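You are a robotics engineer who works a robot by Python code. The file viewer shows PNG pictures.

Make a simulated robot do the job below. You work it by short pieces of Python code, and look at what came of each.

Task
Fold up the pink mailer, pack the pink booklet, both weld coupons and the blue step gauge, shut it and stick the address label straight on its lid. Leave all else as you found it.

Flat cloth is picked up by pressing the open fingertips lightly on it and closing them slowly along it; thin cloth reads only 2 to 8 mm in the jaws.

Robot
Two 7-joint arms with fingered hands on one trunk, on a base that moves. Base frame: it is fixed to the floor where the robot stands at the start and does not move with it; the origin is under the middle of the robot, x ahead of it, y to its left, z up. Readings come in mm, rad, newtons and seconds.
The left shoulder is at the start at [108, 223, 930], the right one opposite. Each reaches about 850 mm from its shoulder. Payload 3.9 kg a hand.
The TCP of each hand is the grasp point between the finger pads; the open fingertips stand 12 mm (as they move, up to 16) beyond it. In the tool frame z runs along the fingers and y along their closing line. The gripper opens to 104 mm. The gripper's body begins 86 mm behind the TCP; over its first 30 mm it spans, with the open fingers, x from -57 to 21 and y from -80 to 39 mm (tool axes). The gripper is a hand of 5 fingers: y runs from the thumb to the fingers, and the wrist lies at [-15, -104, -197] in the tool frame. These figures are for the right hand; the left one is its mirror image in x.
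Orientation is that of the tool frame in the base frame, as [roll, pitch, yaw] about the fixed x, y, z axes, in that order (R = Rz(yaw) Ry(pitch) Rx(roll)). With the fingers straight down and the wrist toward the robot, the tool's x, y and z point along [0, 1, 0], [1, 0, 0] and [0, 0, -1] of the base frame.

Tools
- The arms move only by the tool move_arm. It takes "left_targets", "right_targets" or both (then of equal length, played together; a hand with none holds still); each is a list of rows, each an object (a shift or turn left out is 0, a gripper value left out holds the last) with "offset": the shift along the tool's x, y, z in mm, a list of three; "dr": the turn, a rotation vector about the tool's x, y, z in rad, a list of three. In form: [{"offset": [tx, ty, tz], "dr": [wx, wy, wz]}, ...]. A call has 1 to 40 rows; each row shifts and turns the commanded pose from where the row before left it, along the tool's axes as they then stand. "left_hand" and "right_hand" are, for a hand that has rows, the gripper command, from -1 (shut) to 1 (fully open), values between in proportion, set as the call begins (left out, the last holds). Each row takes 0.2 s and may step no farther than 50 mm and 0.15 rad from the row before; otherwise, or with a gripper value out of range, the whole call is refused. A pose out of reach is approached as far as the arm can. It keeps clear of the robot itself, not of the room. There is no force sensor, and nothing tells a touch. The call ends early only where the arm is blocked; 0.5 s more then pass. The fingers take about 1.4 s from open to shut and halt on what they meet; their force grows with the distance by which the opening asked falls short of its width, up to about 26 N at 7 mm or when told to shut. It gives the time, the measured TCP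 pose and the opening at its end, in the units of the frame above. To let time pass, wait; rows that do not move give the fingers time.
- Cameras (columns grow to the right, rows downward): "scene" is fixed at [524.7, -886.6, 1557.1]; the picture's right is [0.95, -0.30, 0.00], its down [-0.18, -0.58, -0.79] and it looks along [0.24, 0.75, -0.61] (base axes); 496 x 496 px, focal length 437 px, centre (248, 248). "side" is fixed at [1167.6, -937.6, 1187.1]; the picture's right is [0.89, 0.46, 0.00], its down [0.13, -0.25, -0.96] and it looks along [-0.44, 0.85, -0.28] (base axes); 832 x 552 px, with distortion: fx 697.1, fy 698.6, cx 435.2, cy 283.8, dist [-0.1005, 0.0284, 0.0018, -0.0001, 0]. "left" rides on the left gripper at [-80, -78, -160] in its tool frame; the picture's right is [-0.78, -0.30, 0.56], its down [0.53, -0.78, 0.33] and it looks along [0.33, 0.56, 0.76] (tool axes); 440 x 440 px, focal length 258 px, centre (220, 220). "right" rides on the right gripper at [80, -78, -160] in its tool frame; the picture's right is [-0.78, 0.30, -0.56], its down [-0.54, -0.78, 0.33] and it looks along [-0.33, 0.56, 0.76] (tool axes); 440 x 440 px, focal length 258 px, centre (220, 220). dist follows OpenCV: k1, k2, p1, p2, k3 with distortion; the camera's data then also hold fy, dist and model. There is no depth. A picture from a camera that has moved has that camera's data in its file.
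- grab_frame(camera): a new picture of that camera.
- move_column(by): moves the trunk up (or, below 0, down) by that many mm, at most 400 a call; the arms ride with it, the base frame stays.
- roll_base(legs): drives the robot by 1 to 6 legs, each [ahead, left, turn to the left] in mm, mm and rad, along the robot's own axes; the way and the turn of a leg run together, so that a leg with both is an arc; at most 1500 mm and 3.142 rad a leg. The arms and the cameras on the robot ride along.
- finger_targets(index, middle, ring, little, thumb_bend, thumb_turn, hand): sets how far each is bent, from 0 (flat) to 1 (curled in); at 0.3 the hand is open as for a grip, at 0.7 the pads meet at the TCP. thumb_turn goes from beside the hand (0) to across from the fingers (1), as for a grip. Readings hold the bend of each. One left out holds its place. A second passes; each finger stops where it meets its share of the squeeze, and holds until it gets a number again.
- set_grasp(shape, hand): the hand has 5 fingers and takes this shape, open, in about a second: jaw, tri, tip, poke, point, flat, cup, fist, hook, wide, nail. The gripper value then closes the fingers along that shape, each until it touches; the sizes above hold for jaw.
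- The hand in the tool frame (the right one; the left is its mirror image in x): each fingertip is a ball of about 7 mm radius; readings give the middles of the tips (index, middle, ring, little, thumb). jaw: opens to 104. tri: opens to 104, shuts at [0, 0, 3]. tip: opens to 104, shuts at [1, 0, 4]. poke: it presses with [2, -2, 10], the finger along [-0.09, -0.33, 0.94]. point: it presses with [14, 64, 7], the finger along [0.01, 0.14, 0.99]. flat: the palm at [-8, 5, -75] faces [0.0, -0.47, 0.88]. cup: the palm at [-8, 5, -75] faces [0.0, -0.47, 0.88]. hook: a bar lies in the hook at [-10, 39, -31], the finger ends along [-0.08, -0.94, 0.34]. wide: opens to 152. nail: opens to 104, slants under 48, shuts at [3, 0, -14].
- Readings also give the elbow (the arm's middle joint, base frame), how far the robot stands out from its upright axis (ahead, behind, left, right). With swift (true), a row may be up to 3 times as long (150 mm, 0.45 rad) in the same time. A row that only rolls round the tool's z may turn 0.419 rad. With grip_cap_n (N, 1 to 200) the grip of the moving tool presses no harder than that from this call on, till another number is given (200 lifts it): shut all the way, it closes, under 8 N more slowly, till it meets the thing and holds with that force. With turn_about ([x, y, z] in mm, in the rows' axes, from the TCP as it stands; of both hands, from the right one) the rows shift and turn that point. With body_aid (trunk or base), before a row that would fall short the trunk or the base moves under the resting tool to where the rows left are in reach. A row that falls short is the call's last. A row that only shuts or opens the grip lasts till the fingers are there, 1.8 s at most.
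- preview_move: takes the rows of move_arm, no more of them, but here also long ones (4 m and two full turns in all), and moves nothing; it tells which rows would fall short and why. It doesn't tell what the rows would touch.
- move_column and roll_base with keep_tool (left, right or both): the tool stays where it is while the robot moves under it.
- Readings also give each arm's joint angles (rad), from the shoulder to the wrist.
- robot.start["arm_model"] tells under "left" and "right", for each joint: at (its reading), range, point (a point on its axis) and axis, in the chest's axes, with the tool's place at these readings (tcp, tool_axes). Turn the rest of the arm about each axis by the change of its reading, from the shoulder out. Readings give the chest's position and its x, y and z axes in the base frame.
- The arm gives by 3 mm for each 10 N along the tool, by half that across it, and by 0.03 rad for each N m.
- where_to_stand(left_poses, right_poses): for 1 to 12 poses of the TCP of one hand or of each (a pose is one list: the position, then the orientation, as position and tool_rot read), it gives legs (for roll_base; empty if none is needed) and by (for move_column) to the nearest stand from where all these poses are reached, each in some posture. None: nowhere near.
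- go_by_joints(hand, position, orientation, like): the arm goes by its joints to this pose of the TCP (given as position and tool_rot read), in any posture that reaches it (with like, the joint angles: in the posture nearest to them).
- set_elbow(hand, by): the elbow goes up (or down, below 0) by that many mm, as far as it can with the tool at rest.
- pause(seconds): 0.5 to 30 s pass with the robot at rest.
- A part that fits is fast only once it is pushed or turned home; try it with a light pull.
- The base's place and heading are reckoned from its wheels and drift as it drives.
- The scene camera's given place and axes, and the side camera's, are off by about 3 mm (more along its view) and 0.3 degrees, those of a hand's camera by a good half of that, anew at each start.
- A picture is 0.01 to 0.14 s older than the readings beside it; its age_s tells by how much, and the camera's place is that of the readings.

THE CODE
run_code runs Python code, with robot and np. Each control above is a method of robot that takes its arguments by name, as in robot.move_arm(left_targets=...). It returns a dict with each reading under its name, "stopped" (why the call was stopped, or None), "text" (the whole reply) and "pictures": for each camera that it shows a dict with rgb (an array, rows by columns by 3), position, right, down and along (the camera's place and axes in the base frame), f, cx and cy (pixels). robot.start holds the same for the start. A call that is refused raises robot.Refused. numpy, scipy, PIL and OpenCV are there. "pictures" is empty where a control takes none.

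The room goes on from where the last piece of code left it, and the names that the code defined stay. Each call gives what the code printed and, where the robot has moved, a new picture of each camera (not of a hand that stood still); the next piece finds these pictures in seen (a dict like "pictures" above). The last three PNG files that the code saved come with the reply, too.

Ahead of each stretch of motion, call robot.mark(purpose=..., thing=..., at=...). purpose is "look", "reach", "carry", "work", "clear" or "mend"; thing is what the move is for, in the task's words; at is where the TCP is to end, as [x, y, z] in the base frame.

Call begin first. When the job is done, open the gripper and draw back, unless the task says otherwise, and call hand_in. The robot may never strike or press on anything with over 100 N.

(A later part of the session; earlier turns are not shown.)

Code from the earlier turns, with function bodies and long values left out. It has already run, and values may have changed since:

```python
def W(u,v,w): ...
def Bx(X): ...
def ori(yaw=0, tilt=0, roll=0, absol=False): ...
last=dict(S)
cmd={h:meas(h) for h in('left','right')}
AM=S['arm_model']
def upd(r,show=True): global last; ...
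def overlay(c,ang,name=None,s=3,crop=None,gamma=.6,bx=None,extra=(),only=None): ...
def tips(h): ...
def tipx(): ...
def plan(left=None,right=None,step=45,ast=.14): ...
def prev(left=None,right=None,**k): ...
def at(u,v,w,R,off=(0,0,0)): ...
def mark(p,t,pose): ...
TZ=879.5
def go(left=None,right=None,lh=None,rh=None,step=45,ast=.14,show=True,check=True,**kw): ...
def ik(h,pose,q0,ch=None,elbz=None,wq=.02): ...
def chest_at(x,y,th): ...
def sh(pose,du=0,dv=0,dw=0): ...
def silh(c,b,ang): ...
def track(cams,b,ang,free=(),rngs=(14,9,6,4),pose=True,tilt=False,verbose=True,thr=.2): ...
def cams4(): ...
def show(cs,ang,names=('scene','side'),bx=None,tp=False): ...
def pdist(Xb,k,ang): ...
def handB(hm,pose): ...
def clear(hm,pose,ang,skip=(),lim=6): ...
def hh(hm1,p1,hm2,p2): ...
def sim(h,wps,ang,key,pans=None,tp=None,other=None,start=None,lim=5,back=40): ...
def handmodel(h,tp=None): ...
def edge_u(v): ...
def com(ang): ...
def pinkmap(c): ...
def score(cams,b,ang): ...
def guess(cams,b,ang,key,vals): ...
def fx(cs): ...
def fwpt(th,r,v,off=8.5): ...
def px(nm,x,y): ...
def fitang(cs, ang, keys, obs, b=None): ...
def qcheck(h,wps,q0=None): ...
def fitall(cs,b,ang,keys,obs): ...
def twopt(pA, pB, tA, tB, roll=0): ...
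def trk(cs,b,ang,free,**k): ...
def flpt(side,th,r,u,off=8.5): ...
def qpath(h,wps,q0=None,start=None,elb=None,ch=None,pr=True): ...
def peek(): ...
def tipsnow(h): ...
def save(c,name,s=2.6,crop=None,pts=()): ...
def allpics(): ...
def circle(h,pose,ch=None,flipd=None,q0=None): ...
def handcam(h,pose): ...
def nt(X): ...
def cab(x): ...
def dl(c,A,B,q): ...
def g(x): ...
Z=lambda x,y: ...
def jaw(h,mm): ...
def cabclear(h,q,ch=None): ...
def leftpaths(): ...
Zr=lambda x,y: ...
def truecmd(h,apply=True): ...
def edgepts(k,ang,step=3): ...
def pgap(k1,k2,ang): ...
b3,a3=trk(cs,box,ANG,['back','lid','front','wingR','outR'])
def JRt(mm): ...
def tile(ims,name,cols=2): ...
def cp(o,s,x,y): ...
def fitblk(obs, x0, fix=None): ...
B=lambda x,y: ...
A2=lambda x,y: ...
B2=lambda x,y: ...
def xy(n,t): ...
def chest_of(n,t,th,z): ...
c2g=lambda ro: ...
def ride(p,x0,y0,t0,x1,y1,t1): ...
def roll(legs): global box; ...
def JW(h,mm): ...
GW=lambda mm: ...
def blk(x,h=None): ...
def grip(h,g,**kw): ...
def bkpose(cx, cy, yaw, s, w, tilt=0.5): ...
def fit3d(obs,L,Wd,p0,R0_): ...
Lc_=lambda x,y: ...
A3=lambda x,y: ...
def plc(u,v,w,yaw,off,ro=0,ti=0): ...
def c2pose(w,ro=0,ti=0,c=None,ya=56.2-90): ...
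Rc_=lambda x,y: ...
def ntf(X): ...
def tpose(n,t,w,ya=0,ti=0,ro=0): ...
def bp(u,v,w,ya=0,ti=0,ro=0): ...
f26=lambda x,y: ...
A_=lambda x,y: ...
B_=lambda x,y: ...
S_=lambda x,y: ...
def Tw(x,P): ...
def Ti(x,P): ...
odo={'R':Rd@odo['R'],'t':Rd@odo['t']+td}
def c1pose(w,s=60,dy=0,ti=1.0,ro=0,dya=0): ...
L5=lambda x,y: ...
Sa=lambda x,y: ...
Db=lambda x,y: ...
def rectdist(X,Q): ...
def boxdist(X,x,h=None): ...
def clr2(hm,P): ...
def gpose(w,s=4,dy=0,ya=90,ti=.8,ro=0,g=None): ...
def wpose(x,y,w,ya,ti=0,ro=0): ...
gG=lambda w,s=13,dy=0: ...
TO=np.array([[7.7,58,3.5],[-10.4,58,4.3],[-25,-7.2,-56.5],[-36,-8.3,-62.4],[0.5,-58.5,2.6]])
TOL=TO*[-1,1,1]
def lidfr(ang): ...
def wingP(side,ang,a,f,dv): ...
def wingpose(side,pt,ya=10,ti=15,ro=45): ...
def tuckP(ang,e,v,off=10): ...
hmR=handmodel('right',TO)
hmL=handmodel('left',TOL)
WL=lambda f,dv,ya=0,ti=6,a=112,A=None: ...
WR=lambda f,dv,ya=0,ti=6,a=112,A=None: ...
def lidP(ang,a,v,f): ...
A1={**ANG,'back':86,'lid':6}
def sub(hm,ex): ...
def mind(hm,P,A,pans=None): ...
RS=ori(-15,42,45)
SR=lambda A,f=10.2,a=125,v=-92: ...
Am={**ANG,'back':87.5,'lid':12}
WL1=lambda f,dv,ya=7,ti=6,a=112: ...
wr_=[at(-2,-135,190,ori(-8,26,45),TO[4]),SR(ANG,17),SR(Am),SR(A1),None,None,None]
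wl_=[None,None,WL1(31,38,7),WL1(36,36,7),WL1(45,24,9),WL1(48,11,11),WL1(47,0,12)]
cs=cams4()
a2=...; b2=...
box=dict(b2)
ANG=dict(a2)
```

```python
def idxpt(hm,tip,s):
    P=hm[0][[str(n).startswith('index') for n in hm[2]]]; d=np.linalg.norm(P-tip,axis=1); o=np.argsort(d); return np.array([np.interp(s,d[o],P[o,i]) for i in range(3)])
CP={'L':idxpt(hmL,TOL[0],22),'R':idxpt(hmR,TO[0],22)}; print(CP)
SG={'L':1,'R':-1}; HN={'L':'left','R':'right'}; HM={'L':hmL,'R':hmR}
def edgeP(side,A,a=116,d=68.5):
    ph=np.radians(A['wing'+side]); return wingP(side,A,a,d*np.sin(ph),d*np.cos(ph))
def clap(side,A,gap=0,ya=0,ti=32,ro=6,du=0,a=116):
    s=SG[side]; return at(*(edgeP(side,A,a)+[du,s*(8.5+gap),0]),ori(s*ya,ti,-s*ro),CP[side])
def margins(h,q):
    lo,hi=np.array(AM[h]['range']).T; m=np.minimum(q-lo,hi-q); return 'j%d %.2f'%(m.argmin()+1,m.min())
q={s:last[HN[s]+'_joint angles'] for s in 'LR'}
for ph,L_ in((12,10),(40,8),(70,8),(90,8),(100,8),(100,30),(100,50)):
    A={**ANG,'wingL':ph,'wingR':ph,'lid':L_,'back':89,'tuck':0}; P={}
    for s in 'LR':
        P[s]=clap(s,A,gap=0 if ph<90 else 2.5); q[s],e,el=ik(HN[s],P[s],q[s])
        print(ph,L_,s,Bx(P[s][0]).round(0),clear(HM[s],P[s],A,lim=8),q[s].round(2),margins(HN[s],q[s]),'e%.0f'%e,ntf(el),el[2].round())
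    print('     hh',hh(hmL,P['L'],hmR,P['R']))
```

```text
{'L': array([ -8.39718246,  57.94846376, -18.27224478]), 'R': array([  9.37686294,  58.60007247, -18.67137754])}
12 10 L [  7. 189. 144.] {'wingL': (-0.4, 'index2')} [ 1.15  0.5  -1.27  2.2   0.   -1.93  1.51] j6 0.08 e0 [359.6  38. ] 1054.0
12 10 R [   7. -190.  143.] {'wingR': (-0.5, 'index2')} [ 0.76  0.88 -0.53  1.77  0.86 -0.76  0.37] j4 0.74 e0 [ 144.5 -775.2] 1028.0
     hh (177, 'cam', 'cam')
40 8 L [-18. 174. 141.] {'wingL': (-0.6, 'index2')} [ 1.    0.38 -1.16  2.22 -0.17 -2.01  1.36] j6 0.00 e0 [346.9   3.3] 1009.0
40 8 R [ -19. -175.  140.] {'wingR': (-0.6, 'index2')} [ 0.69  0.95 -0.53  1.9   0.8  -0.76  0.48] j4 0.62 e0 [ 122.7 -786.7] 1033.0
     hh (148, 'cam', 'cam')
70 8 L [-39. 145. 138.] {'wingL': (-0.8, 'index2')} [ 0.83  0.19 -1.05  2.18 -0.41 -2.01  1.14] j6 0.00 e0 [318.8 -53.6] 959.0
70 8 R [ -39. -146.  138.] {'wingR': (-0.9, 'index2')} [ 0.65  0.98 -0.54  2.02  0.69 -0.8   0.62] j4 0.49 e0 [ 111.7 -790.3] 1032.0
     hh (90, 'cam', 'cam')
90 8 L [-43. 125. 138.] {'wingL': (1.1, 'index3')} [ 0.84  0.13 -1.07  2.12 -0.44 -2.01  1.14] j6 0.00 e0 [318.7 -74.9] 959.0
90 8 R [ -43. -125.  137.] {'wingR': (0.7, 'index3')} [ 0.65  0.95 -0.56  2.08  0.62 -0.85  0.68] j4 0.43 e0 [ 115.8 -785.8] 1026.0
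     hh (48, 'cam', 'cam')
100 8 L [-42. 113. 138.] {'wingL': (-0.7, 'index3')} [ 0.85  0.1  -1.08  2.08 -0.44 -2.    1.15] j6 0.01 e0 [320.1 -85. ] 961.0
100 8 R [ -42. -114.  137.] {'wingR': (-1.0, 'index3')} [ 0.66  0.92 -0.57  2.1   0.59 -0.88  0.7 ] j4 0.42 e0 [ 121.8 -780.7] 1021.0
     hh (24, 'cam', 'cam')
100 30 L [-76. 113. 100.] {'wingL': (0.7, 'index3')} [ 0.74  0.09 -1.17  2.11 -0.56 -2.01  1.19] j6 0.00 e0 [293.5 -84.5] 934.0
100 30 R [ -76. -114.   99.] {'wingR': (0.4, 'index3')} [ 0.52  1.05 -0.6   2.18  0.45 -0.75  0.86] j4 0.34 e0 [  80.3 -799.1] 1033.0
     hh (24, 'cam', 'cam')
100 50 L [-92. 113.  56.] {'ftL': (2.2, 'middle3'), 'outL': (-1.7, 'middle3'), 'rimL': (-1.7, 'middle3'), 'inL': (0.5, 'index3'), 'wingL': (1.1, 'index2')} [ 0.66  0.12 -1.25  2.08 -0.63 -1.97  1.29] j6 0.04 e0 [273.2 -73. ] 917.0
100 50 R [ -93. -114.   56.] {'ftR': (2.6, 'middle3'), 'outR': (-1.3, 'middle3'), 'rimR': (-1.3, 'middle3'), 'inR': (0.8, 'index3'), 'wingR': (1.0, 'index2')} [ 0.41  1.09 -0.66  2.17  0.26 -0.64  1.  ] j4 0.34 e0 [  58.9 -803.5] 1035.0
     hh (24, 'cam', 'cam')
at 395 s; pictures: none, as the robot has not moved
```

```python
CP={'L':idxpt(hmL,TOL[0],20),'R':idxpt(hmR,TO[0],20)}
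from scipy.optimize import brentq
OR={'L':(-6,26,20),'R':(4,30,12)}
def clap2(side,A,gap=0,o=None,du=0,a=119):
    s=SG[side]; ya,ti,ro=o or OR[side]; hm=HM[side]; m=np.array([str(n).startswith('index') for n in hm[2]])
    P0=clap(side,A,0,ya,ti,ro,du,a); X=handB(hm,P0)[m]
    f=lambda d:(pdist(X+[0,s*d,0],'wing'+side,A)-hm[1][m]).min()
    d=30.
    while f(d)>0 and d>-10: d-=.25
    return sh(P0,0,s*(d+gap),0)
q={s:last[HN[s]+'_joint angles'] for s in 'LR'}
for ph,L_ in((12,10),(40,8),(70,8),(90,8),(100,8),(100,30),(100,46)):
    A={**ANG,'wingL':ph,'wingR':ph,'lid':L_,'back':89,'tuck':0}; P={}
    for s in 'LR':
        P[s]=clap2(s,A); q[s],e,el=ik(HN[s],P[s],q[s])
        print(ph,L_,s,Bx(P[s][0]).round(0),'tip',Bx(P[s][0]+P[s][1]@(TOL if s=='L' else TO)[0]).round(0),clear(HM[s],P[s],A,lim=8),q[s].round(2),margins(HN[s],q[s]),'e%.0f'%e,ntf(el),el[2].round())
    print('     hh',hh(hmL,P['L'],hmR,P['R']))
```

```text
12 10 L [  0. 189. 153.] tip [ 54. 183. 176.] {'wingL': (-0.1, 'index3')} [ 1.16  0.68 -1.2   2.29  0.22 -1.66  1.7 ] j4 0.22 e0 [341.3  91.3] 1072.0
12 10 R [   3. -183.  148.] tip [  56. -183.  176.] {'wingR': (-0.1, 'index2')} [ 0.77  0.88 -0.52  1.8   0.83 -0.83  0.52] j4 0.71 e0 [ 147.1 -774.2] 1029.0
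     hh (223, 'cam', 'cam')
40 8 L [-25. 174. 150.] tip [ 28. 168. 174.] {'wingL': (-0.1, 'index3')} [ 1.16  0.6  -1.23  2.33  0.18 -1.77  1.72] j4 0.19 e0 [350.3  68.8] 1064.0
40 8 R [ -22. -169.  146.] tip [  31. -169.  174.] {'wingR': (-0.0, 'index2')} [ 0.71  0.94 -0.52  1.92  0.78 -0.83  0.63] j4 0.59 e0 [ 125.8 -785.5] 1033.0
     hh (194, 'cam', 'cam')
70 8 L [-45. 146. 148.] tip [  8. 140. 171.] {'wingL': (-0.1, 'index3')} [ 1.16  0.48 -1.27  2.3   0.13 -1.86  1.73] j6 0.15 e0 [362.5  31.1] 1055.0
70 8 R [ -42. -140.  143.] tip [  10. -140.  171.] {'wingR': (-0.0, 'index2')} [ 0.66  0.97 -0.53  2.05  0.69 -0.87  0.76] j4 0.46 e0 [ 115.6 -788.8] 1032.0
     hh (137, 'cam', 'cam')
90 8 L [-49. 124. 147.] tip [  4. 118. 171.] {'wingL': (-0.1, 'index3')} [ 1.16  0.4  -1.28  2.25  0.11 -1.88  1.74] j6 0.12 e0 [368.8   6.7] 1053.0
90 8 R [ -46. -118.  143.] tip [   6. -118.  171.] {'wingR': (-0.0, 'index3')} [ 0.66  0.94 -0.55  2.1   0.62 -0.92  0.81] j4 0.41 e0 [ 120.7 -783.5] 1026.0
     hh (94, 'cam', 'cam')
100 8 L [-48. 113. 147.] tip [  5. 107. 171.] {'wingL': (-0.2, 'index3')} [ 1.17  0.37 -1.29  2.22  0.11 -1.88  1.73] j6 0.12 e0 [371.3  -3.8] 1052.0
100 8 R [ -45. -108.  143.] tip [   7. -108.  171.] {'wingR': (-0.0, 'index3')} [ 0.67  0.91 -0.56  2.12  0.59 -0.95  0.83] j4 0.40 e0 [ 126.4 -778.8] 1021.0
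     hh (73, 'cam', 'cam')
100 30 L [-84. 112. 109.] tip [-30. 106. 132.] {'wingL': (-0.1, 'index3')} [ 1.08  0.33 -1.39  2.26 -0.03 -1.94  1.79] j6 0.07 e0 [360.1 -14.3] 1025.0
100 30 R [ -81. -106.  104.] tip [ -28. -106.  132.] {'wingR': (-0.2, 'index3')} [ 0.53  1.04 -0.6   2.21  0.46 -0.83  0.98] j4 0.31 e0 [  83.3 -797.9] 1032.0
     hh (70, 'cam', 'cam')
100 46 L [-99. 109.  74.] tip [-45. 103.  97.] {'ftL': (5.9, 'middle3'), 'outL': (3.7, 'middle3'), 'rimL': (3.7, 'middle3'), 'inL': (5.5, 'middle3'), 'wingL': (-0.0, 'index3')} [ 1.01  0.32 -1.47  2.24 -0.13 -1.93  1.83] j6 0.08 e0 [348.5 -17. ] 1004.0
100 46 R [ -96. -105.   69.] tip [ -43. -105.   97.] {'outR': (5.8, 'middle3'), 'rimR': (5.8, 'middle3'), 'wingR': (-0.0, 'index3')} [ 0.44  1.08 -0.64  2.21  0.31 -0.74  1.09] j4 0.30 e0 [  63.5 -802.8] 1035.0
     hh (66, 'cam', 'cam')
at 395 s; pictures: none, as the robot has not moved
```

```python
OR={'L':(0,36,9),'R':(0,36,9)}
seq=((12,10),(40,8),(70,8),(100,8),(100,30),(100,45))
PP={s:[clap2(s,{**ANG,'wingL':ph,'wingR':ph,'lid':L_,'back':89,'tuck':0}) for ph,L_ in seq] for s in 'LR'}
x0,y0,th0=last['robot x, y, heading']; print(ntf([x0,y0,0]),np.degrees(th0),Bx([x0,y0,0]).round())
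for dl,dt,db in((0,17,0),(-60,12,0),(-100,15,0),(-140,17,0),(-100,15,-30)):
    x=x0-dl*np.sin(th0)+db*np.cos(th0); y=y0+dl*np.cos(th0)+db*np.sin(th0); ch=chest_at(x,y,th0+np.radians(dt)); print(dl,dt,db,Bx([x,y,0]).round())
    for s in 'LR':
        q=last[HN[s]+'_joint angles']; o=[]; cc=[]
        for P in PP[s]:
            q,e,el=ik(HN[s],P,q,ch=ch,elbz=1080); o.append(margins(HN[s],q)+('!' if e>2 else '')); cc.append(cabclear(HN[s],q,ch))
        print('   ',s,o,np.min(cc,0),ntf(el),el[2].round())
for s in 'LR':
    for (ph,L_),P in zip(seq,PP[s]): print(s,ph,L_,Bx(P[0]+P[1]@(TOL if s=='L' else TO)[4]).round(0),clear(HM[s],P,{**ANG,'wingL':ph,'wingR':ph,'lid':L_,'back':89,'tuck':0},lim=10),hh(hmL,PP['L'][3],hmR,PP['R'][3]))
```

```text
[  30.6 -284.9] 8.651662706475431 [-492.  239. -879.]
0 17 0 [-492.  239. -879.]
    L ['j6 0.29', 'j6 0.21', 'j6 0.13', 'j6 0.13', 'j6 0.05', 'j6 0.04'] [554 674] [323.  -56.7] 1080.0
    R ['j4 0.50', 'j4 0.39', 'j4 0.27', 'j4 0.19', 'j4 0.14', 'j4 0.15'] [174 216] [  66.8 -816.7] 1080.0
-60 12 0 [-510.  182. -879.]
    L ['j6 0.35', 'j6 0.25', 'j6 0.15', 'j6 0.13', 'j6 0.04', 'j6 0.03'] [554 674] [327.8 -58. ] 1080.0
    R ['j4 0.50', 'j4 0.39', 'j4 0.28', 'j4 0.22', 'j4 0.15', 'j4 0.16'] [151 162] [ 130.1 -872.9] 1080.0
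-100 15 0 [-522.  144. -879.]
    L ['j4 0.39', 'j4 0.33', 'j6 0.27', 'j6 0.23', 'j6 0.14', 'j6 0.12'] [554 674] [297.1 -51.1] 1080.0
    R ['j4 0.43', 'j4 0.33', 'j4 0.23', 'j4 0.19', 'j4 0.11', 'j4 0.12'] [144 138] [ 176.6 -898.2] 1080.0
-140 17 0 [-534.  106. -879.]
    L ['j4 0.40', 'j4 0.34', 'j4 0.32', 'j6 0.33', 'j6 0.25', 'j6 0.23'] [554 674] [263.3 -47.3] 1080.0
    R ['j4 0.40', 'j4 0.30', 'j4 0.21', 'j4 0.18', 'j4 0.10', 'j4 0.11'] [141 117] [ 224.8 -914.4] 1079.0
-100 15 -30 [-551.  153. -879.]
    L ['j4 0.50', 'j4 0.44', 'j6 0.35', 'j6 0.31', 'j6 0.24', 'j6 0.22'] [554 674] [267.5 -47.5] 1080.0
    R ['j4 0.55', 'j4 0.44', 'j4 0.33', 'j4 0.29', 'j4 0.21', 'j4 0.21'] [146 146] [ 158.6 -889.7] 1080.0
L 12 10 [-37. 181. 109.] {'wingL': (-0.1, 'index2')} (29, 'cam', 'cam')
L 40 8 [-63. 166. 107.] {'wingL': (-0.2, 'index2')} (29, 'cam', 'cam')
L 70 8 [-83. 137. 104.] {'wingL': (-0.2, 'index2')} (29, 'cam', 'cam')
L 100 8 [-86. 105. 104.] {'wingL': (-0.1, 'index3')} (29, 'cam', 'cam')
L 100 30 [-121.  104.   65.] {'wingL': (-0.1, 'index3')} (29, 'cam', 'cam')
L 100 45 [-136.  103.   33.] {'wingL': (-0.0, 'index3')} (29, 'cam', 'cam')
R 12 10 [ -38. -182.  108.] {'wingR': (-0.1, 'index2')} (29, 'cam', 'cam')
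R 40 8 [ -63. -167.  106.] {'wingR': (-0.0, 'index2')} (29, 'cam', 'cam')
R 70 8 [ -83. -138.  103.] {'wingR': (-0.2, 'index2')} (29, 'cam', 'cam')
R 100 8 [ -86. -106.  103.] {'wingR': (-0.2, 'index3')} (29, 'cam', 'cam')
R 100 30 [-122. -105.   64.] {'wingR': (-0.1, 'index3')} (29, 'cam', 'cam')
R 100 45 [-136. -104.   32.] {'wingR': (-0.2, 'index3')} (29, 'cam', 'cam')
at 395 s; pictures: none, as the robot has not moved
```

```python
OR={'L':(0,34,9),'R':(0,34,9)}
As={**ANG,'wingL':12,'wingR':15,'lid':10,'back':88,'tuck':2}
preL=clap2('L',As,gap=16); preR=clap2('R',As,gap=16)
R_l=cmd['left'][1]; R_r=cmd['right'][1]
wl_=[at(84,122,188,R_l,TOL[0]),at(90,165,186,ori(-4,12,-38),TOL[0]),at(82,203,182,ori(-2,24,-22),TOL[0]),preL]
wr_=[at(38,-97,202,R_r,TO[4]),at(82,-205,245,ori(-22,40,36),TO[0]),at(68,-212,205,ori(-10,36,22),TO[0]),preR]
pl=plan(left=wl_,right=wr_,step=12); A_={**ANG,'wingL':8}
for P,Q in zip(pl['left'],pl['right']): print(mind(hmL,P,A_),mind(hmR,Q,As))
qpath('left',wl_); qpath('right',wr_); prev(left=wl_,right=wr_);
```

```text
(1.0, 'wingL', 'ring1') (6.6, 'lid', 'thumb3')
(-0.0, 'wingL', 'ring1') (14.5, 'lid', 'thumb3')
(3.1, 'wingL', 'ring1') (21.7, 'wingR', 'thumb3')
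(8.6, 'wingL', 'ring1') (26.1, 'wingR', 'thumb3')
(16.0, 'wingL', 'index2') (30.4, 'wingR', 'thumb3')
(18.7, 'wingL', 'index2') (34.6, 'wingR', 'thumb3')
(18.1, 'wingL', 'index2') (40.6, 'wingR', 'thumb3')
(18.8, 'wingL', 'index2') (46.4, 'wingR', 'thumb3')
(20.7, 'wingL', 'index3') (42.4, 'wingR', 'index3')
(22.8, 'wingL', 'index3') (38.2, 'wingR', 'index3')
(26.4, 'wingL', 'index3') (35.2, 'wingR', 'index3')
(21.3, 'wingL', 'index3') (28.0, 'wingR', 'index3')
(16.9, 'wingL', 'index3') (21.6, 'wingR', 'index3')
(14.0, 'wingL', 'index3') (15.6, 'wingR', 'index3')
0 [ 1.24  0.75 -1.12  2.05  0.69 -1.12  1.81] elb [ 295.  199. 1096.] j4 0.47 e0
1 [ 1.22  0.8  -1.11  2.13  0.58 -1.26  1.81] elb [ 282.  209. 1097.] j4 0.38 e0
2 [ 1.19  0.73 -1.17  2.23  0.29 -1.62  1.72] elb [ 295.  193. 1082.] j4 0.28 e0
3 [ 1.13  0.56 -1.26  2.24 -0.04 -1.89  1.55] elb [ 322.  152. 1053.] j6 0.11 e0
0 [ 0.87  0.59 -0.64  1.89 -0.06 -1.16  1.67] elb [ 401. -622. 1003.] j4 0.63 e0
1 [ 0.82  0.75 -0.56  1.85  0.26 -0.92  1.37] elb [ 377. -670. 1015.] j4 0.66 e0
2 [ 0.76  0.87 -0.52  1.78  0.69 -0.73  0.81] elb [ 354. -704. 1028.] j4 0.73 e0
3 [ 0.73  0.91 -0.51  1.74  0.93 -0.69  0.34] elb [ 346. -712. 1030.] j4 0.77 e0
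9 rows: every row is in reach
left fingertips at the last pose, as now bent (base frame): [[616.0, -61.0, 1051.0], [615.0, -43.0, 1054.0], [527.0, -66.0, 1063.0], [519.0, -57.0, 1067.0], [534.0, -103.0, 992.0]]
right fingertips at the last pose, as now bent (base frame): [[793.0, -416.0, 1056.0], [802.0, -431.0, 1053.0], [732.0, -486.0, 1063.0], [733.0, -499.0, 1066.0], [707.0, -458.0, 992.0]]
at 397 s; pictures: scene, side
```

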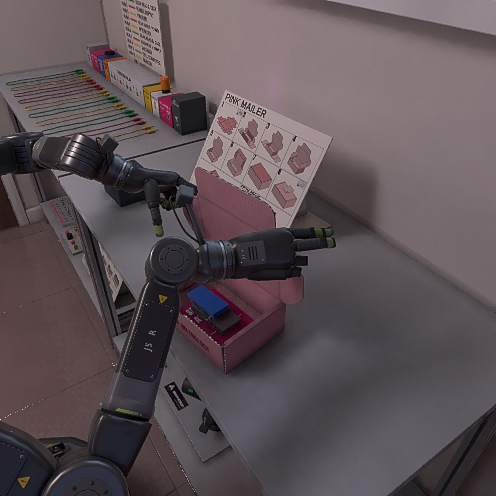

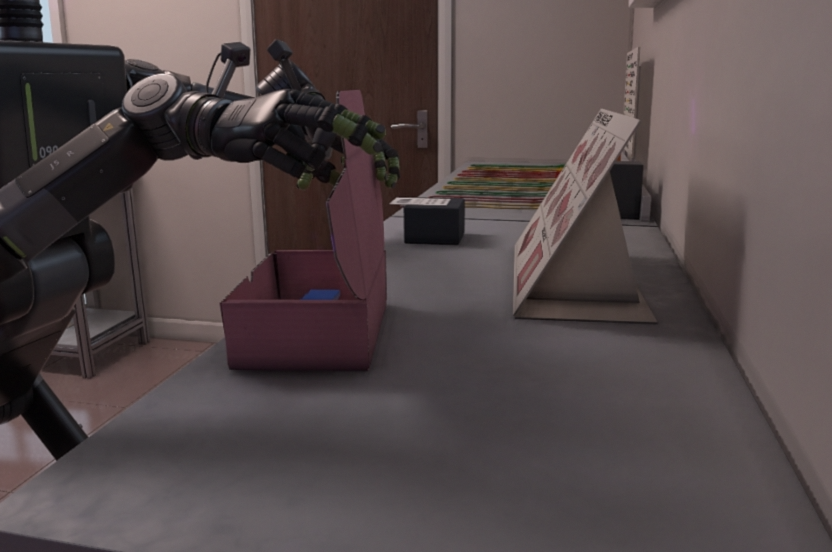

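```python
wl_[0]=at(79,130,187,R_l,TOL[0])
mark('mend','pink mailer',preL)
go(left=wl_,right=wr_,step=[20,35,40,40])
r=robot.roll_base(legs=[[-50,-108,float(np.radians(12))]],keep_tool='both'); upd(r)
print(last['robot x, y, heading'],ntf([*last['robot x, y, heading'][:2],0])); truecmd('left'); truecmd('right')
cs=cams4()
b2,a2=trk({k:cs[k] for k in('left','right')},box,As,['back','lid','wingR','wingL','tuck'])
b3,a3=trk({k:cs[k] for k in('scene','side')},box,As,['back','lid','wingR','wingL','tuck'])
show(cs,a2,('left','right'),bx=b2,tp=True); overlay(cs['scene'],a3,'c.png',3,(50,100,450,496),bx=b3,extra=tipx());
```

```text
t 402.0 stopped: None
left box [ 10.7 202.1 149.4] err(box) [ 0.6 -1.   2.5] rot 0.6 w 103.8 q [ 1.33  0.59 -1.48  2.25  0.1  -1.9   1.75] elb [ 337.  163. 1107.]
right box [   7.9 -203.6  145.1] err(box) [ 1.5 -0.5 -0.4] rot 0.7 w 97.9 q [ 1.06  1.09 -1.02  1.74  0.9  -0.47  0.64] elb [ 349. -744. 1106.]
t 404.8 stopped: None
left box [ 10.4 199.  146.1] err(box) [ 0.3 -4.  -0.8] rot 0.7 w 103.8 q [ 1.36  0.69 -1.46  2.04  0.15 -1.42  1.63] elb [ 199.  100. 1124.]
right box [   5.9 -207.3  145.7] err(box) [-0.4 -4.2  0.2] rot 0.5 w 97.9 q [ 0.92  1.08 -0.87  1.87  0.52 -0.69  1.  ] elb [ 414. -803. 1086.]
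[85.4, -389.1, 0.366] [ -25.  -397.6]
left true cmd - mine [-0.2 -4.2  0. ]
right true cmd - mine [-0.2 -3.2 -0.1]
Traceback (most recent call last):
  File "code225", line 7, in <module>
    b2,a2=trk({k:cs[k] for k in('left','right')},box,As,['back','lid','wingR','wingL','tuck'])
          ~~~^^^^^^^^^^^^^^^^^^^^^^^^^^^^^^^^^^^^^^^^^^^^^^^^^^^^^^^^^^^^^^^^^^^^^^^^^^^^^^^^^
  File "code66", line 5, in trk
    def trk(cs,b,ang,free,**k): return track(fx(cs),b,ang,free=free,**k)
                                             ~~^^^^
  File "code47", line 10, in fx
    def fx(cs): return [cs['side'],cs['scene']]
                        ~~^^^^^^^^
KeyError: 'side'
at 405 s; pictures: scene, right, left, side
```

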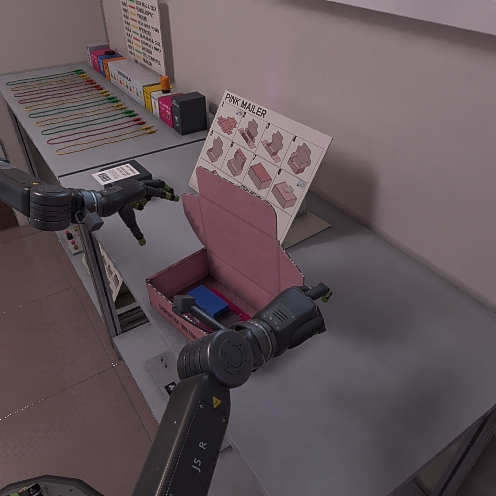

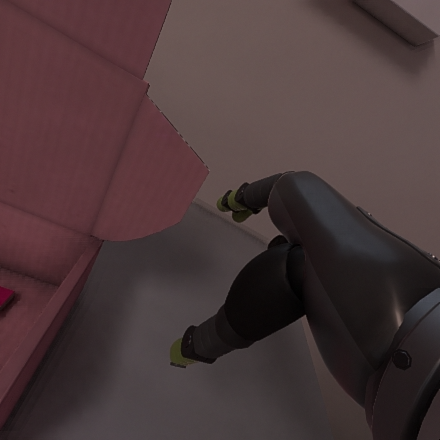

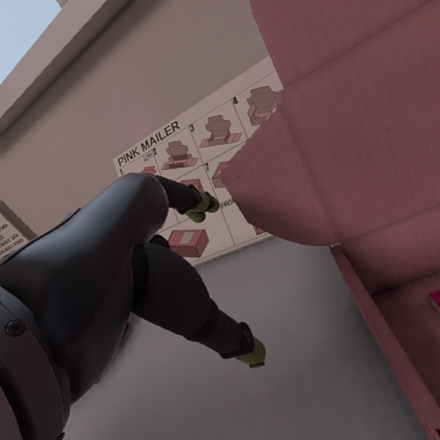

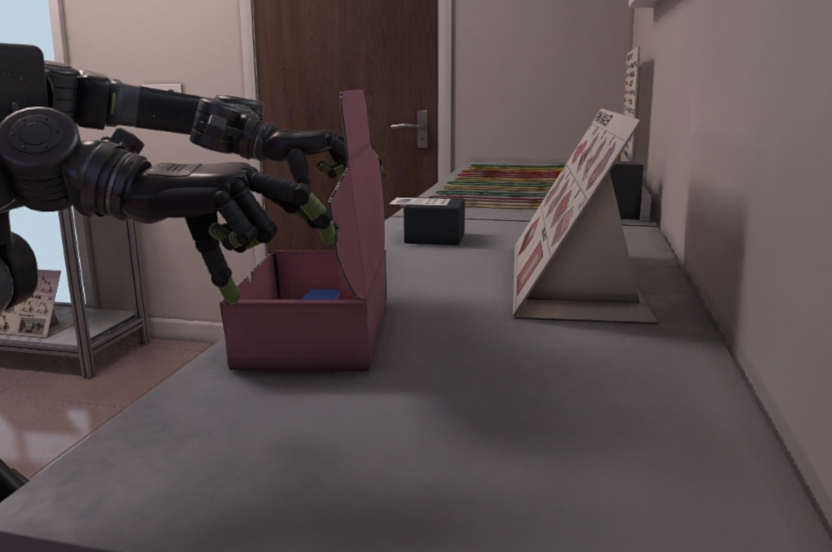

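```python
b3,a3=trk(cs,box,As,['back','lid','wingR','wingL','tuck'])
b2,a2=track([cs['left'],cs['right']],box,a3,free=['lid','wingR','wingL'])
show(cs,a2,('left','right'),bx=b2,tp=True); overlay(cs['scene'],a3,'c.png',3,(50,100,450,496),bx=b3,extra=tipx());
```

```text
track n 245 med 0.32 pose [ 652.9 -260.4   26.6] tilt  {'back': (89.1, 0.5), 'lid': (7.2, 0.8), 'wingR': (11.7, 1.5), 'wingL': (1.6, 0.9), 'tuck': (1.3, 1.4)}
track n 61 med 0.41 pose [ 651.8 -264.9   26.7] tilt  {'lid': (10.2, 1.2), 'wingR': (5.5, 2.6), 'wingL': (-9.6, 2.7)}
at 405 s; pictures: a.png, b.png, c.png
```

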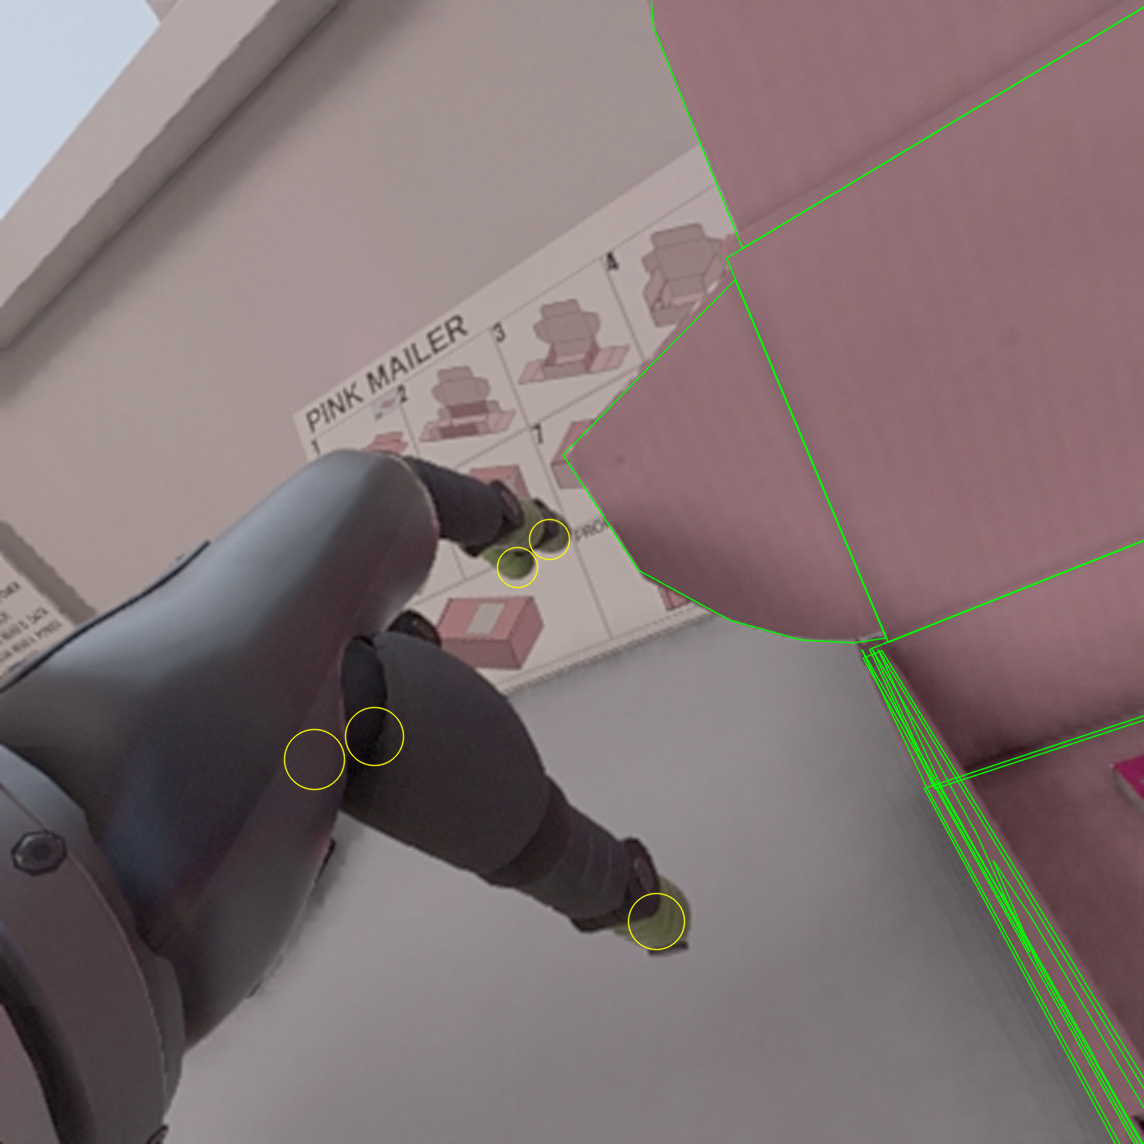

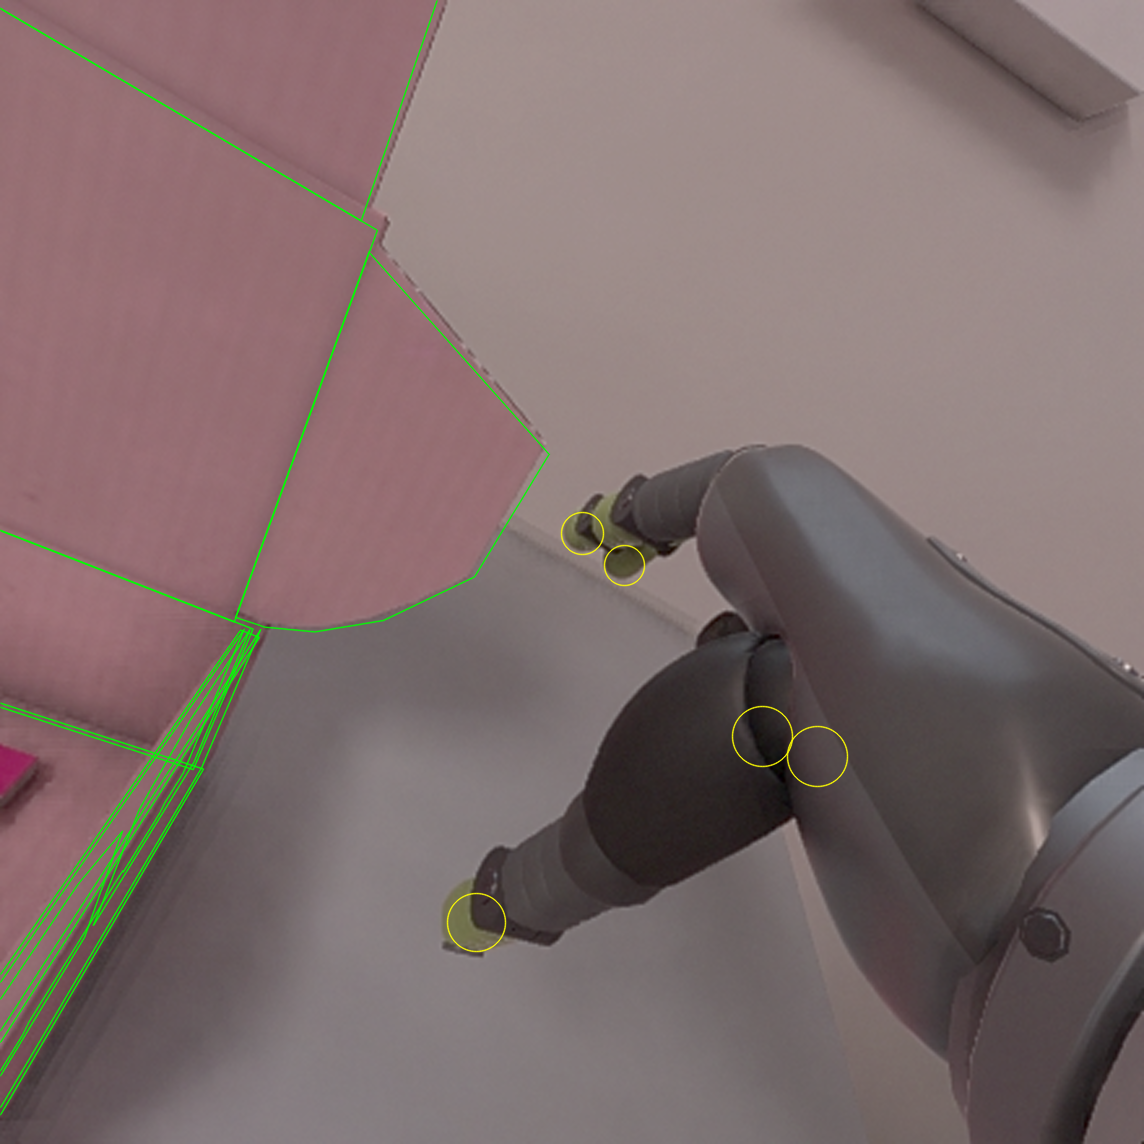

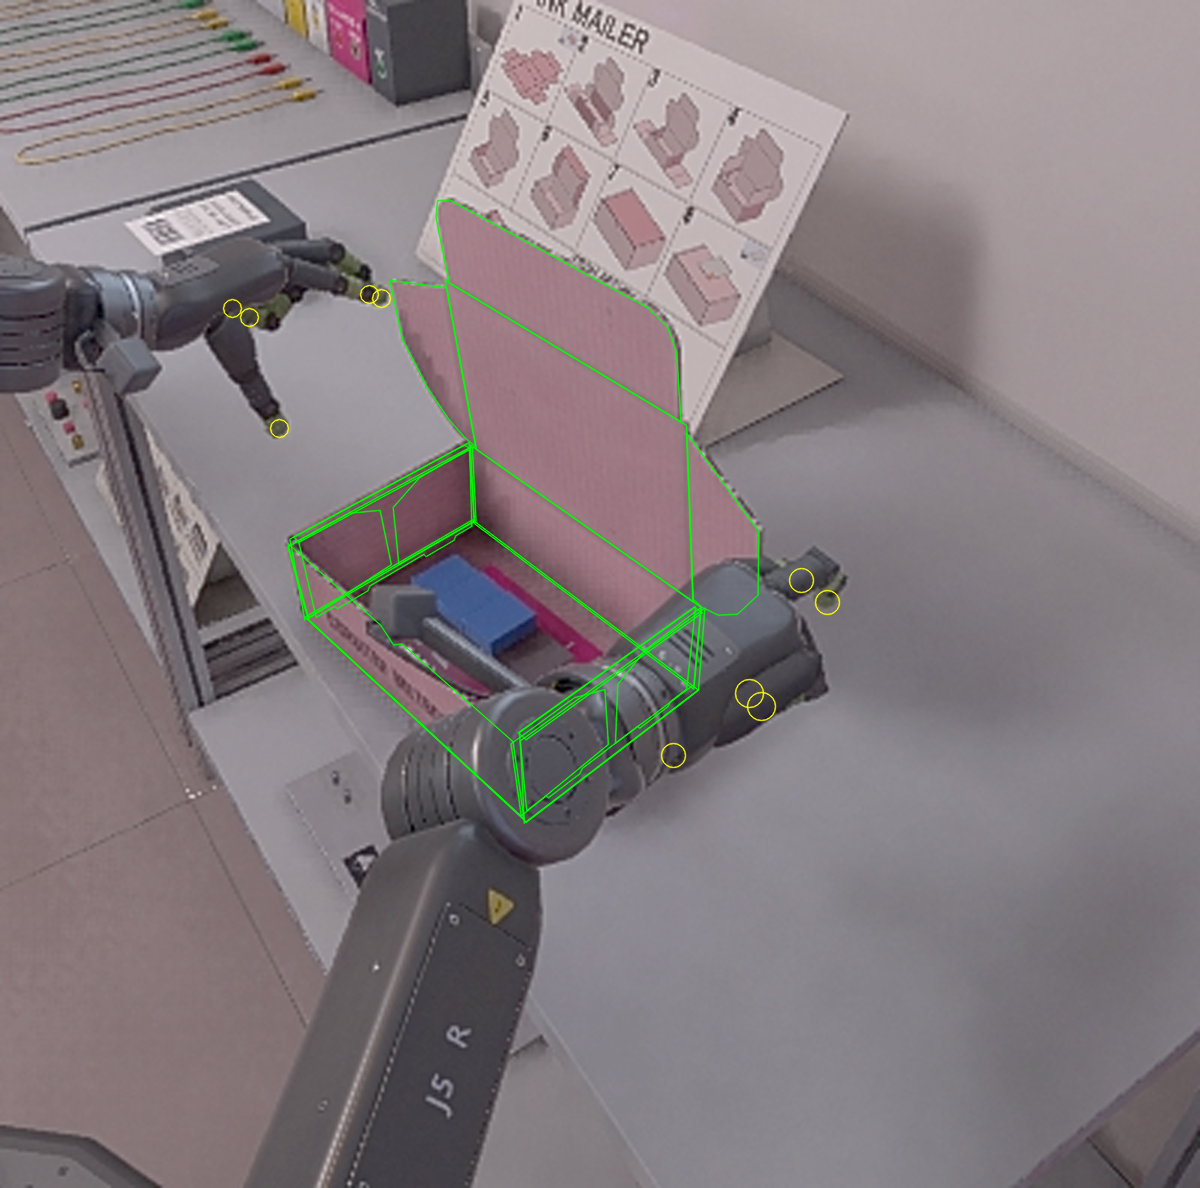

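```python
b2,a2=track([cs['left'],cs['right']],b3,a3,free=[])
print(Bx(b2['o']).round(1),Bx(b3['o']).round(1))
overlay(cs['left'],a3,'a.png',2.6,None,bx=b2,extra=tipx()); overlay(cs['right'],a3,'b.png',2.6,None,bx=b2,extra=tipx())
overlay(cs['side'],a3,'c.png',5,(190,140,420,380),bx=b3,extra=tipx());
```

```text
track n 66 med 0.61 pose [ 656.1 -263.    26.2] tilt  {}
[ 1.  -0.8  0. ] [-0.7  3.  -0. ]
at 405 s; pictures: a.png, b.png, c.png
```

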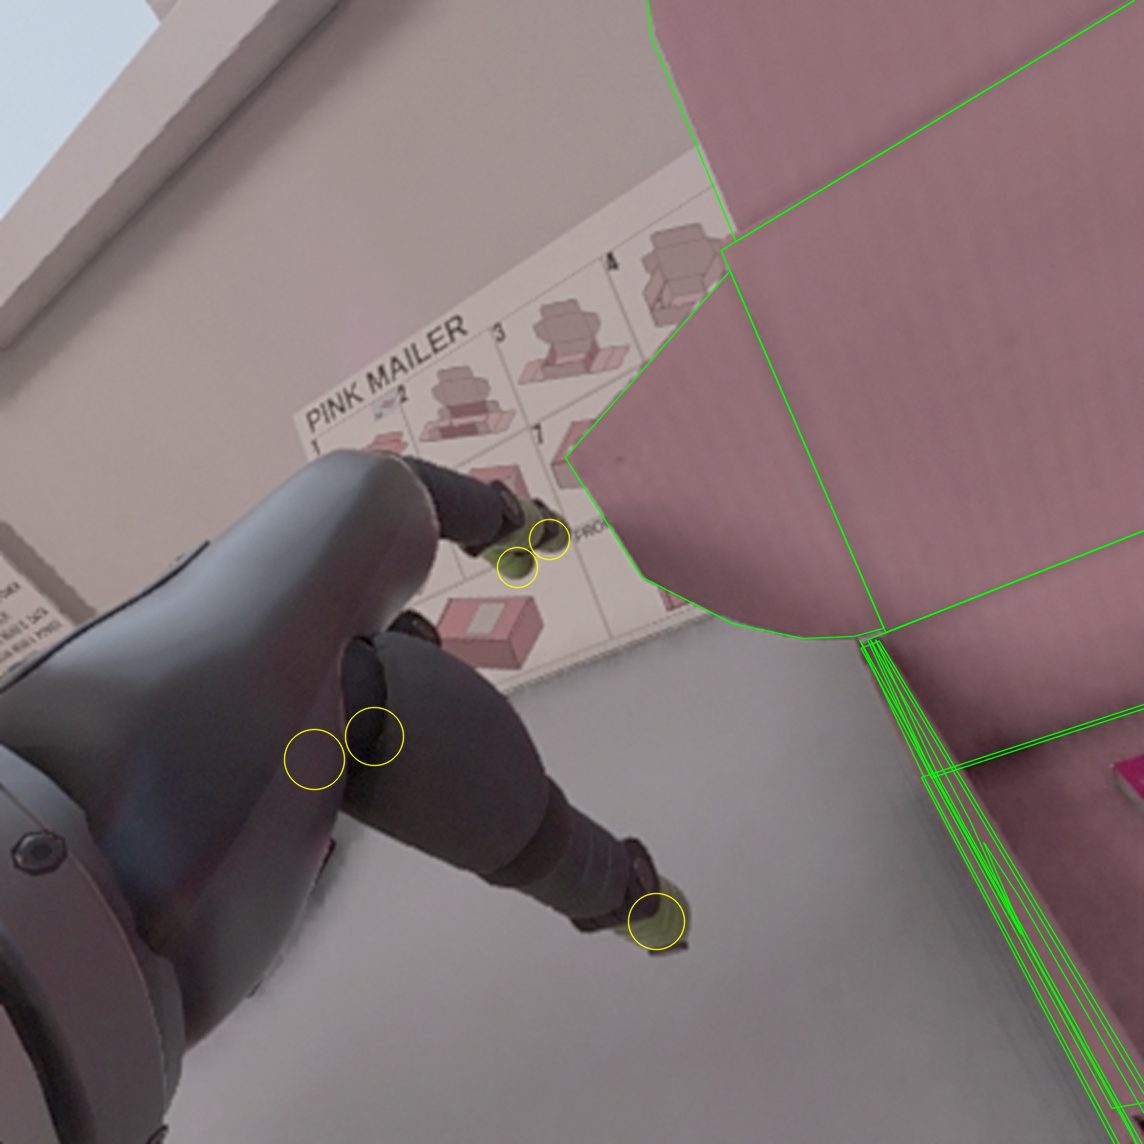

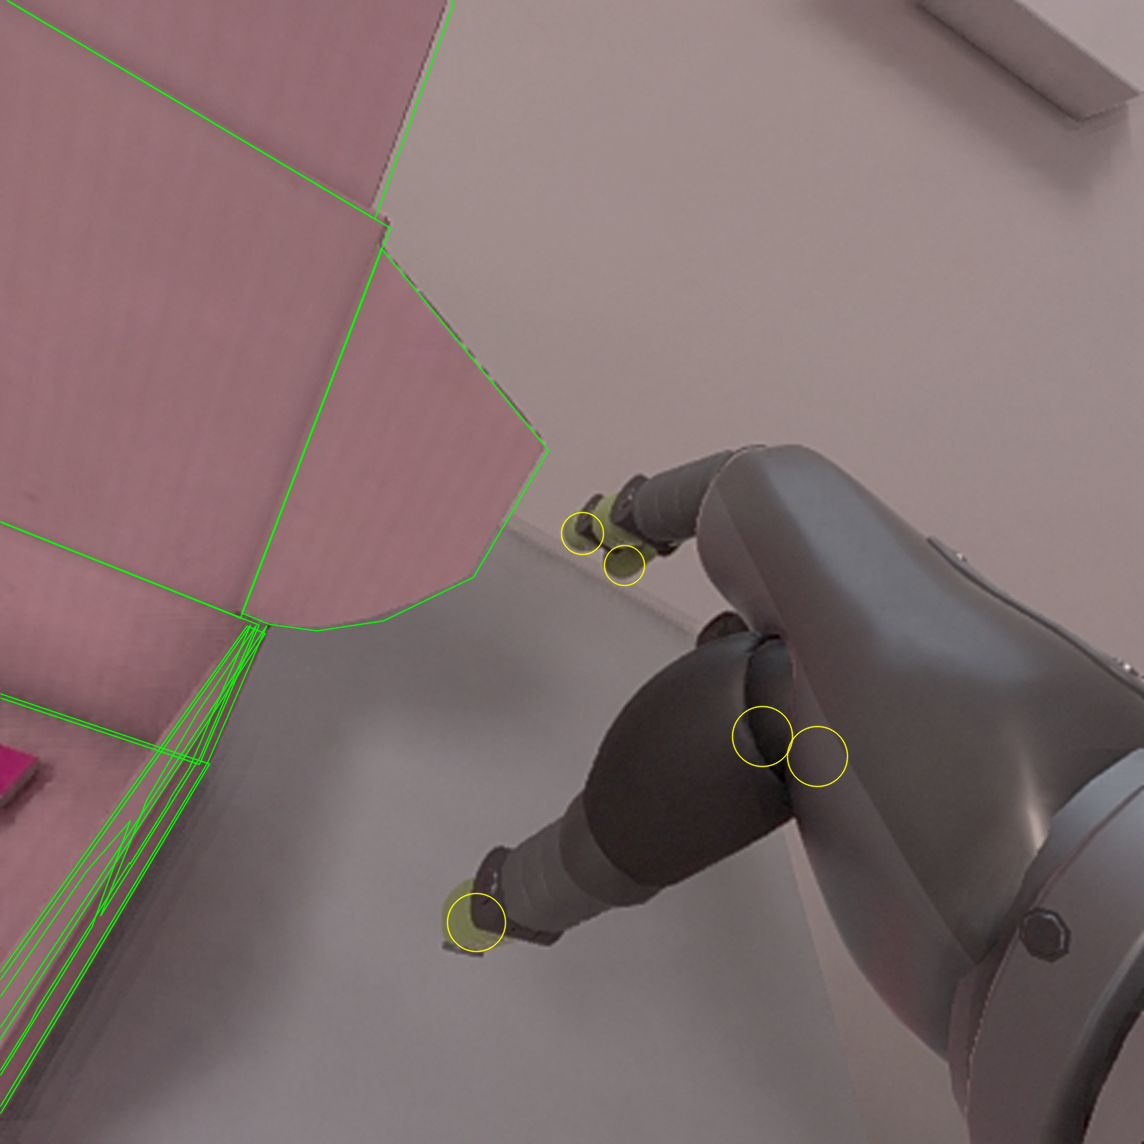

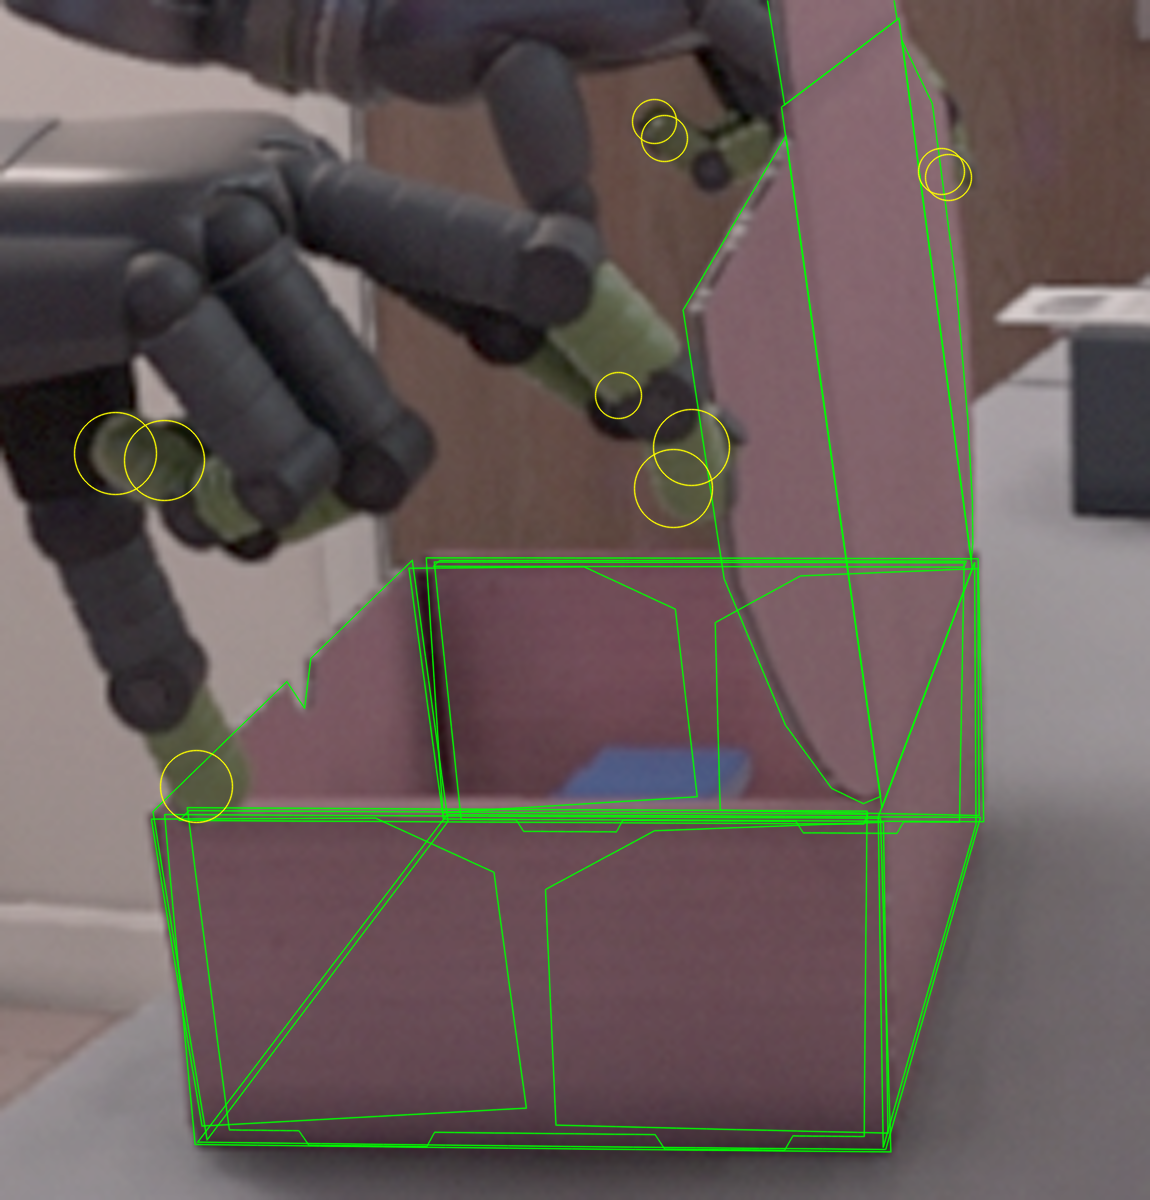

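```python
odo={'R':odo['R'],'t':odo['t']+[1.4,-3.1,0]}
box=dict(b3); box['o']=np.array([654.3,-263.5,TZ]); box['a']=np.radians(26.4); ANG=dict(a3); ANG['wingR']=10; ANG['wingL']=2
CP={'L':idxpt(hmL,TOL[0],22),'R':idxpt(hmR,TO[0],22)}
def AA(pl_,pr_,L_,**k): return {**ANG,'wingL':pl_,'wingR':pr_,'lid':L_,'back':89,'tuck':1,**k}
oA=(-7,34,15); oB=(-3,34,12); oC=(0,34,9)
st=[(2,10,7,6,9,oA,4),(2,10,7,.5,5,oA,0),(8,10,12,-.5,3,oA,0),(15,15,16,-.5,-.5,oA,0),(25,25,16,0,0,oA,0),(37,37,14,0,0,oB,0),(50,50,12,0,0,oB,0)]
wl_=[clap2('L',AA(a,b,L_),gl,o,du,116) for a,b,L_,gl,gr,o,du in st]; wr_=[clap2('R',AA(a,b,L_),gr,o,du,116) for a,b,L_,gl,gr,o,du in st]
for P,Q,s_ in zip(wl_,wr_,st): print(Bx(P[0]+P[1]@TOL[0]).round(1),Bx(Q[0]+Q[1]@TO[0]).round(1),clear(hmL,P,AA(*s_[:3]),lim=8),clear(hmR,Q,AA(*s_[:3]),lim=8))
print(Bx(tips('left'))[0],Bx(tips('right'))[0])
qpath('left',wl_); qpath('right',wr_);
mark('work','pink mailer',clap2('L',AA(100,100,45),0,oC,0,116))
go(left=wl_,right=wr_,step=[20,7,11,11,11,11,11])
cs=cams4()
b2,a2=trk(cs,box,AA(50,50,12),['back','lid','wingR','wingL'])
show(cs,a2,('left','right','scene'),bx=b2,tp=True)
```

```text
[ 80.  186.5 175.5] [  70.7 -188.2  174.7] {'wingL': (5.5, 'index2')} {}
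[ 76.  182.5 175.5] [  66.7 -185.7  174.7] {'wingL': (0.3, 'index2')} {'wingR': (4.1, 'index3')}
[ 59.  181.3 172.4] [  56.8 -184.4  172.1] {'wingL': (-0.5, 'index3')} {'wingR': (2.5, 'index3')}
[ 43.4 180.2 167.8] [  43.5 -180.1  168. ] {'wingL': (-0.6, 'index3')} {'wingR': (-0.5, 'index3')}
[ 32.5 176.8 164.9] [  32.6 -176.5  165.1] {'wingL': (-0.1, 'index3')} {'wingR': (-0.2, 'index3')}
[ 24.7 170.  163.9] [  24.8 -169.7  164.1] {'wingL': (-0.1, 'index2')} {'wingR': (-0.1, 'index2')}
[ 17.3 159.3 164. ] [  17.4 -159.   164.2] {'wingL': (-0.1, 'index2')} {'wingR': (-0.2, 'index2')}
[ 62.52858522 196.22629209 178.00561284] [  56.89743428 -201.35921065  177.35718595]
0 [ 1.36  0.76 -1.46  1.97  0.18 -1.12  1.67] elb [ 179.  109. 1122.] j4 0.54 e0
1 [ 1.36  0.75 -1.46  1.98  0.17 -1.14  1.68] elb [ 182.  107. 1122.] j4 0.53 e0
2 [ 1.35  0.76 -1.47  2.04  0.15 -1.18  1.7 ] elb [ 178.  109. 1119.] j4 0.47 e0
3 [ 1.33  0.77 -1.48  2.09  0.13 -1.22  1.72] elb [ 175.  110. 1116.] j4 0.42 e0
4 [ 1.32  0.77 -1.49  2.13  0.11 -1.26  1.73] elb [ 175.  109. 1114.] j4 0.39 e0
5 [ 1.32  0.68 -1.49  2.13  0.1  -1.43  1.71] elb [ 199.   94. 1109.] j4 0.38 e0
6 [ 1.32  0.65 -1.5   2.14  0.09 -1.47  1.72] elb [ 207.   88. 1107.] j4 0.37 e0
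0 [ 0.94  1.05 -0.87  1.73  0.81 -0.53  0.76] elb [ 420. -798. 1080.] j4 0.78 e0
1 [ 0.93  1.06 -0.87  1.75  0.79 -0.53  0.78] elb [ 418. -800. 1080.] j4 0.76 e0
2 [ 0.92  1.08 -0.87  1.79  0.76 -0.53  0.83] elb [ 412. -807. 1083.] j4 0.72 e0
3 [ 0.89  1.12 -0.88  1.85  0.7  -0.52  0.91] elb [ 405. -816. 1086.] j4 0.67 e0
4 [ 0.87  1.14 -0.89  1.89  0.65 -0.52  0.97] elb [ 400. -822. 1088.] j4 0.62 e0
5 [ 0.87  1.13 -0.9   1.98  0.44 -0.66  1.13] elb [ 401. -820. 1085.] j4 0.53 e0
6 [ 0.86  1.13 -0.9   2.02  0.41 -0.7   1.17] elb [ 401. -819. 1084.] j4 0.49 e0
t 407.8 stopped: None
left box [-30.7 163.6 132.4] err(box) [ 1.9 -0.2 -1.2] rot 0.7 w 101.2 q [ 1.28  0.63 -1.46  2.14  0.06 -1.5   1.69] elb [ 210.   87. 1098.]
right box [ -32.2 -163.5  132.2] err(box) [ 0.8  1.1 -0.5] rot 0.7 w 97.9 q [ 0.78  1.12 -0.8   2.03  0.43 -0.69  1.11] elb [ 394. -816. 1077.]
track n 251 med 0.36 pose [ 655.  -264.    26.7] tilt  {'back': (89.1, 0.5), 'lid': (7.5, 0.7), 'wingR': (54.9, 2.7), 'wingL': (4.7, 0.9)}
at 408 s; pictures: scene, right, left, side, a.png, b.png, c.png
```

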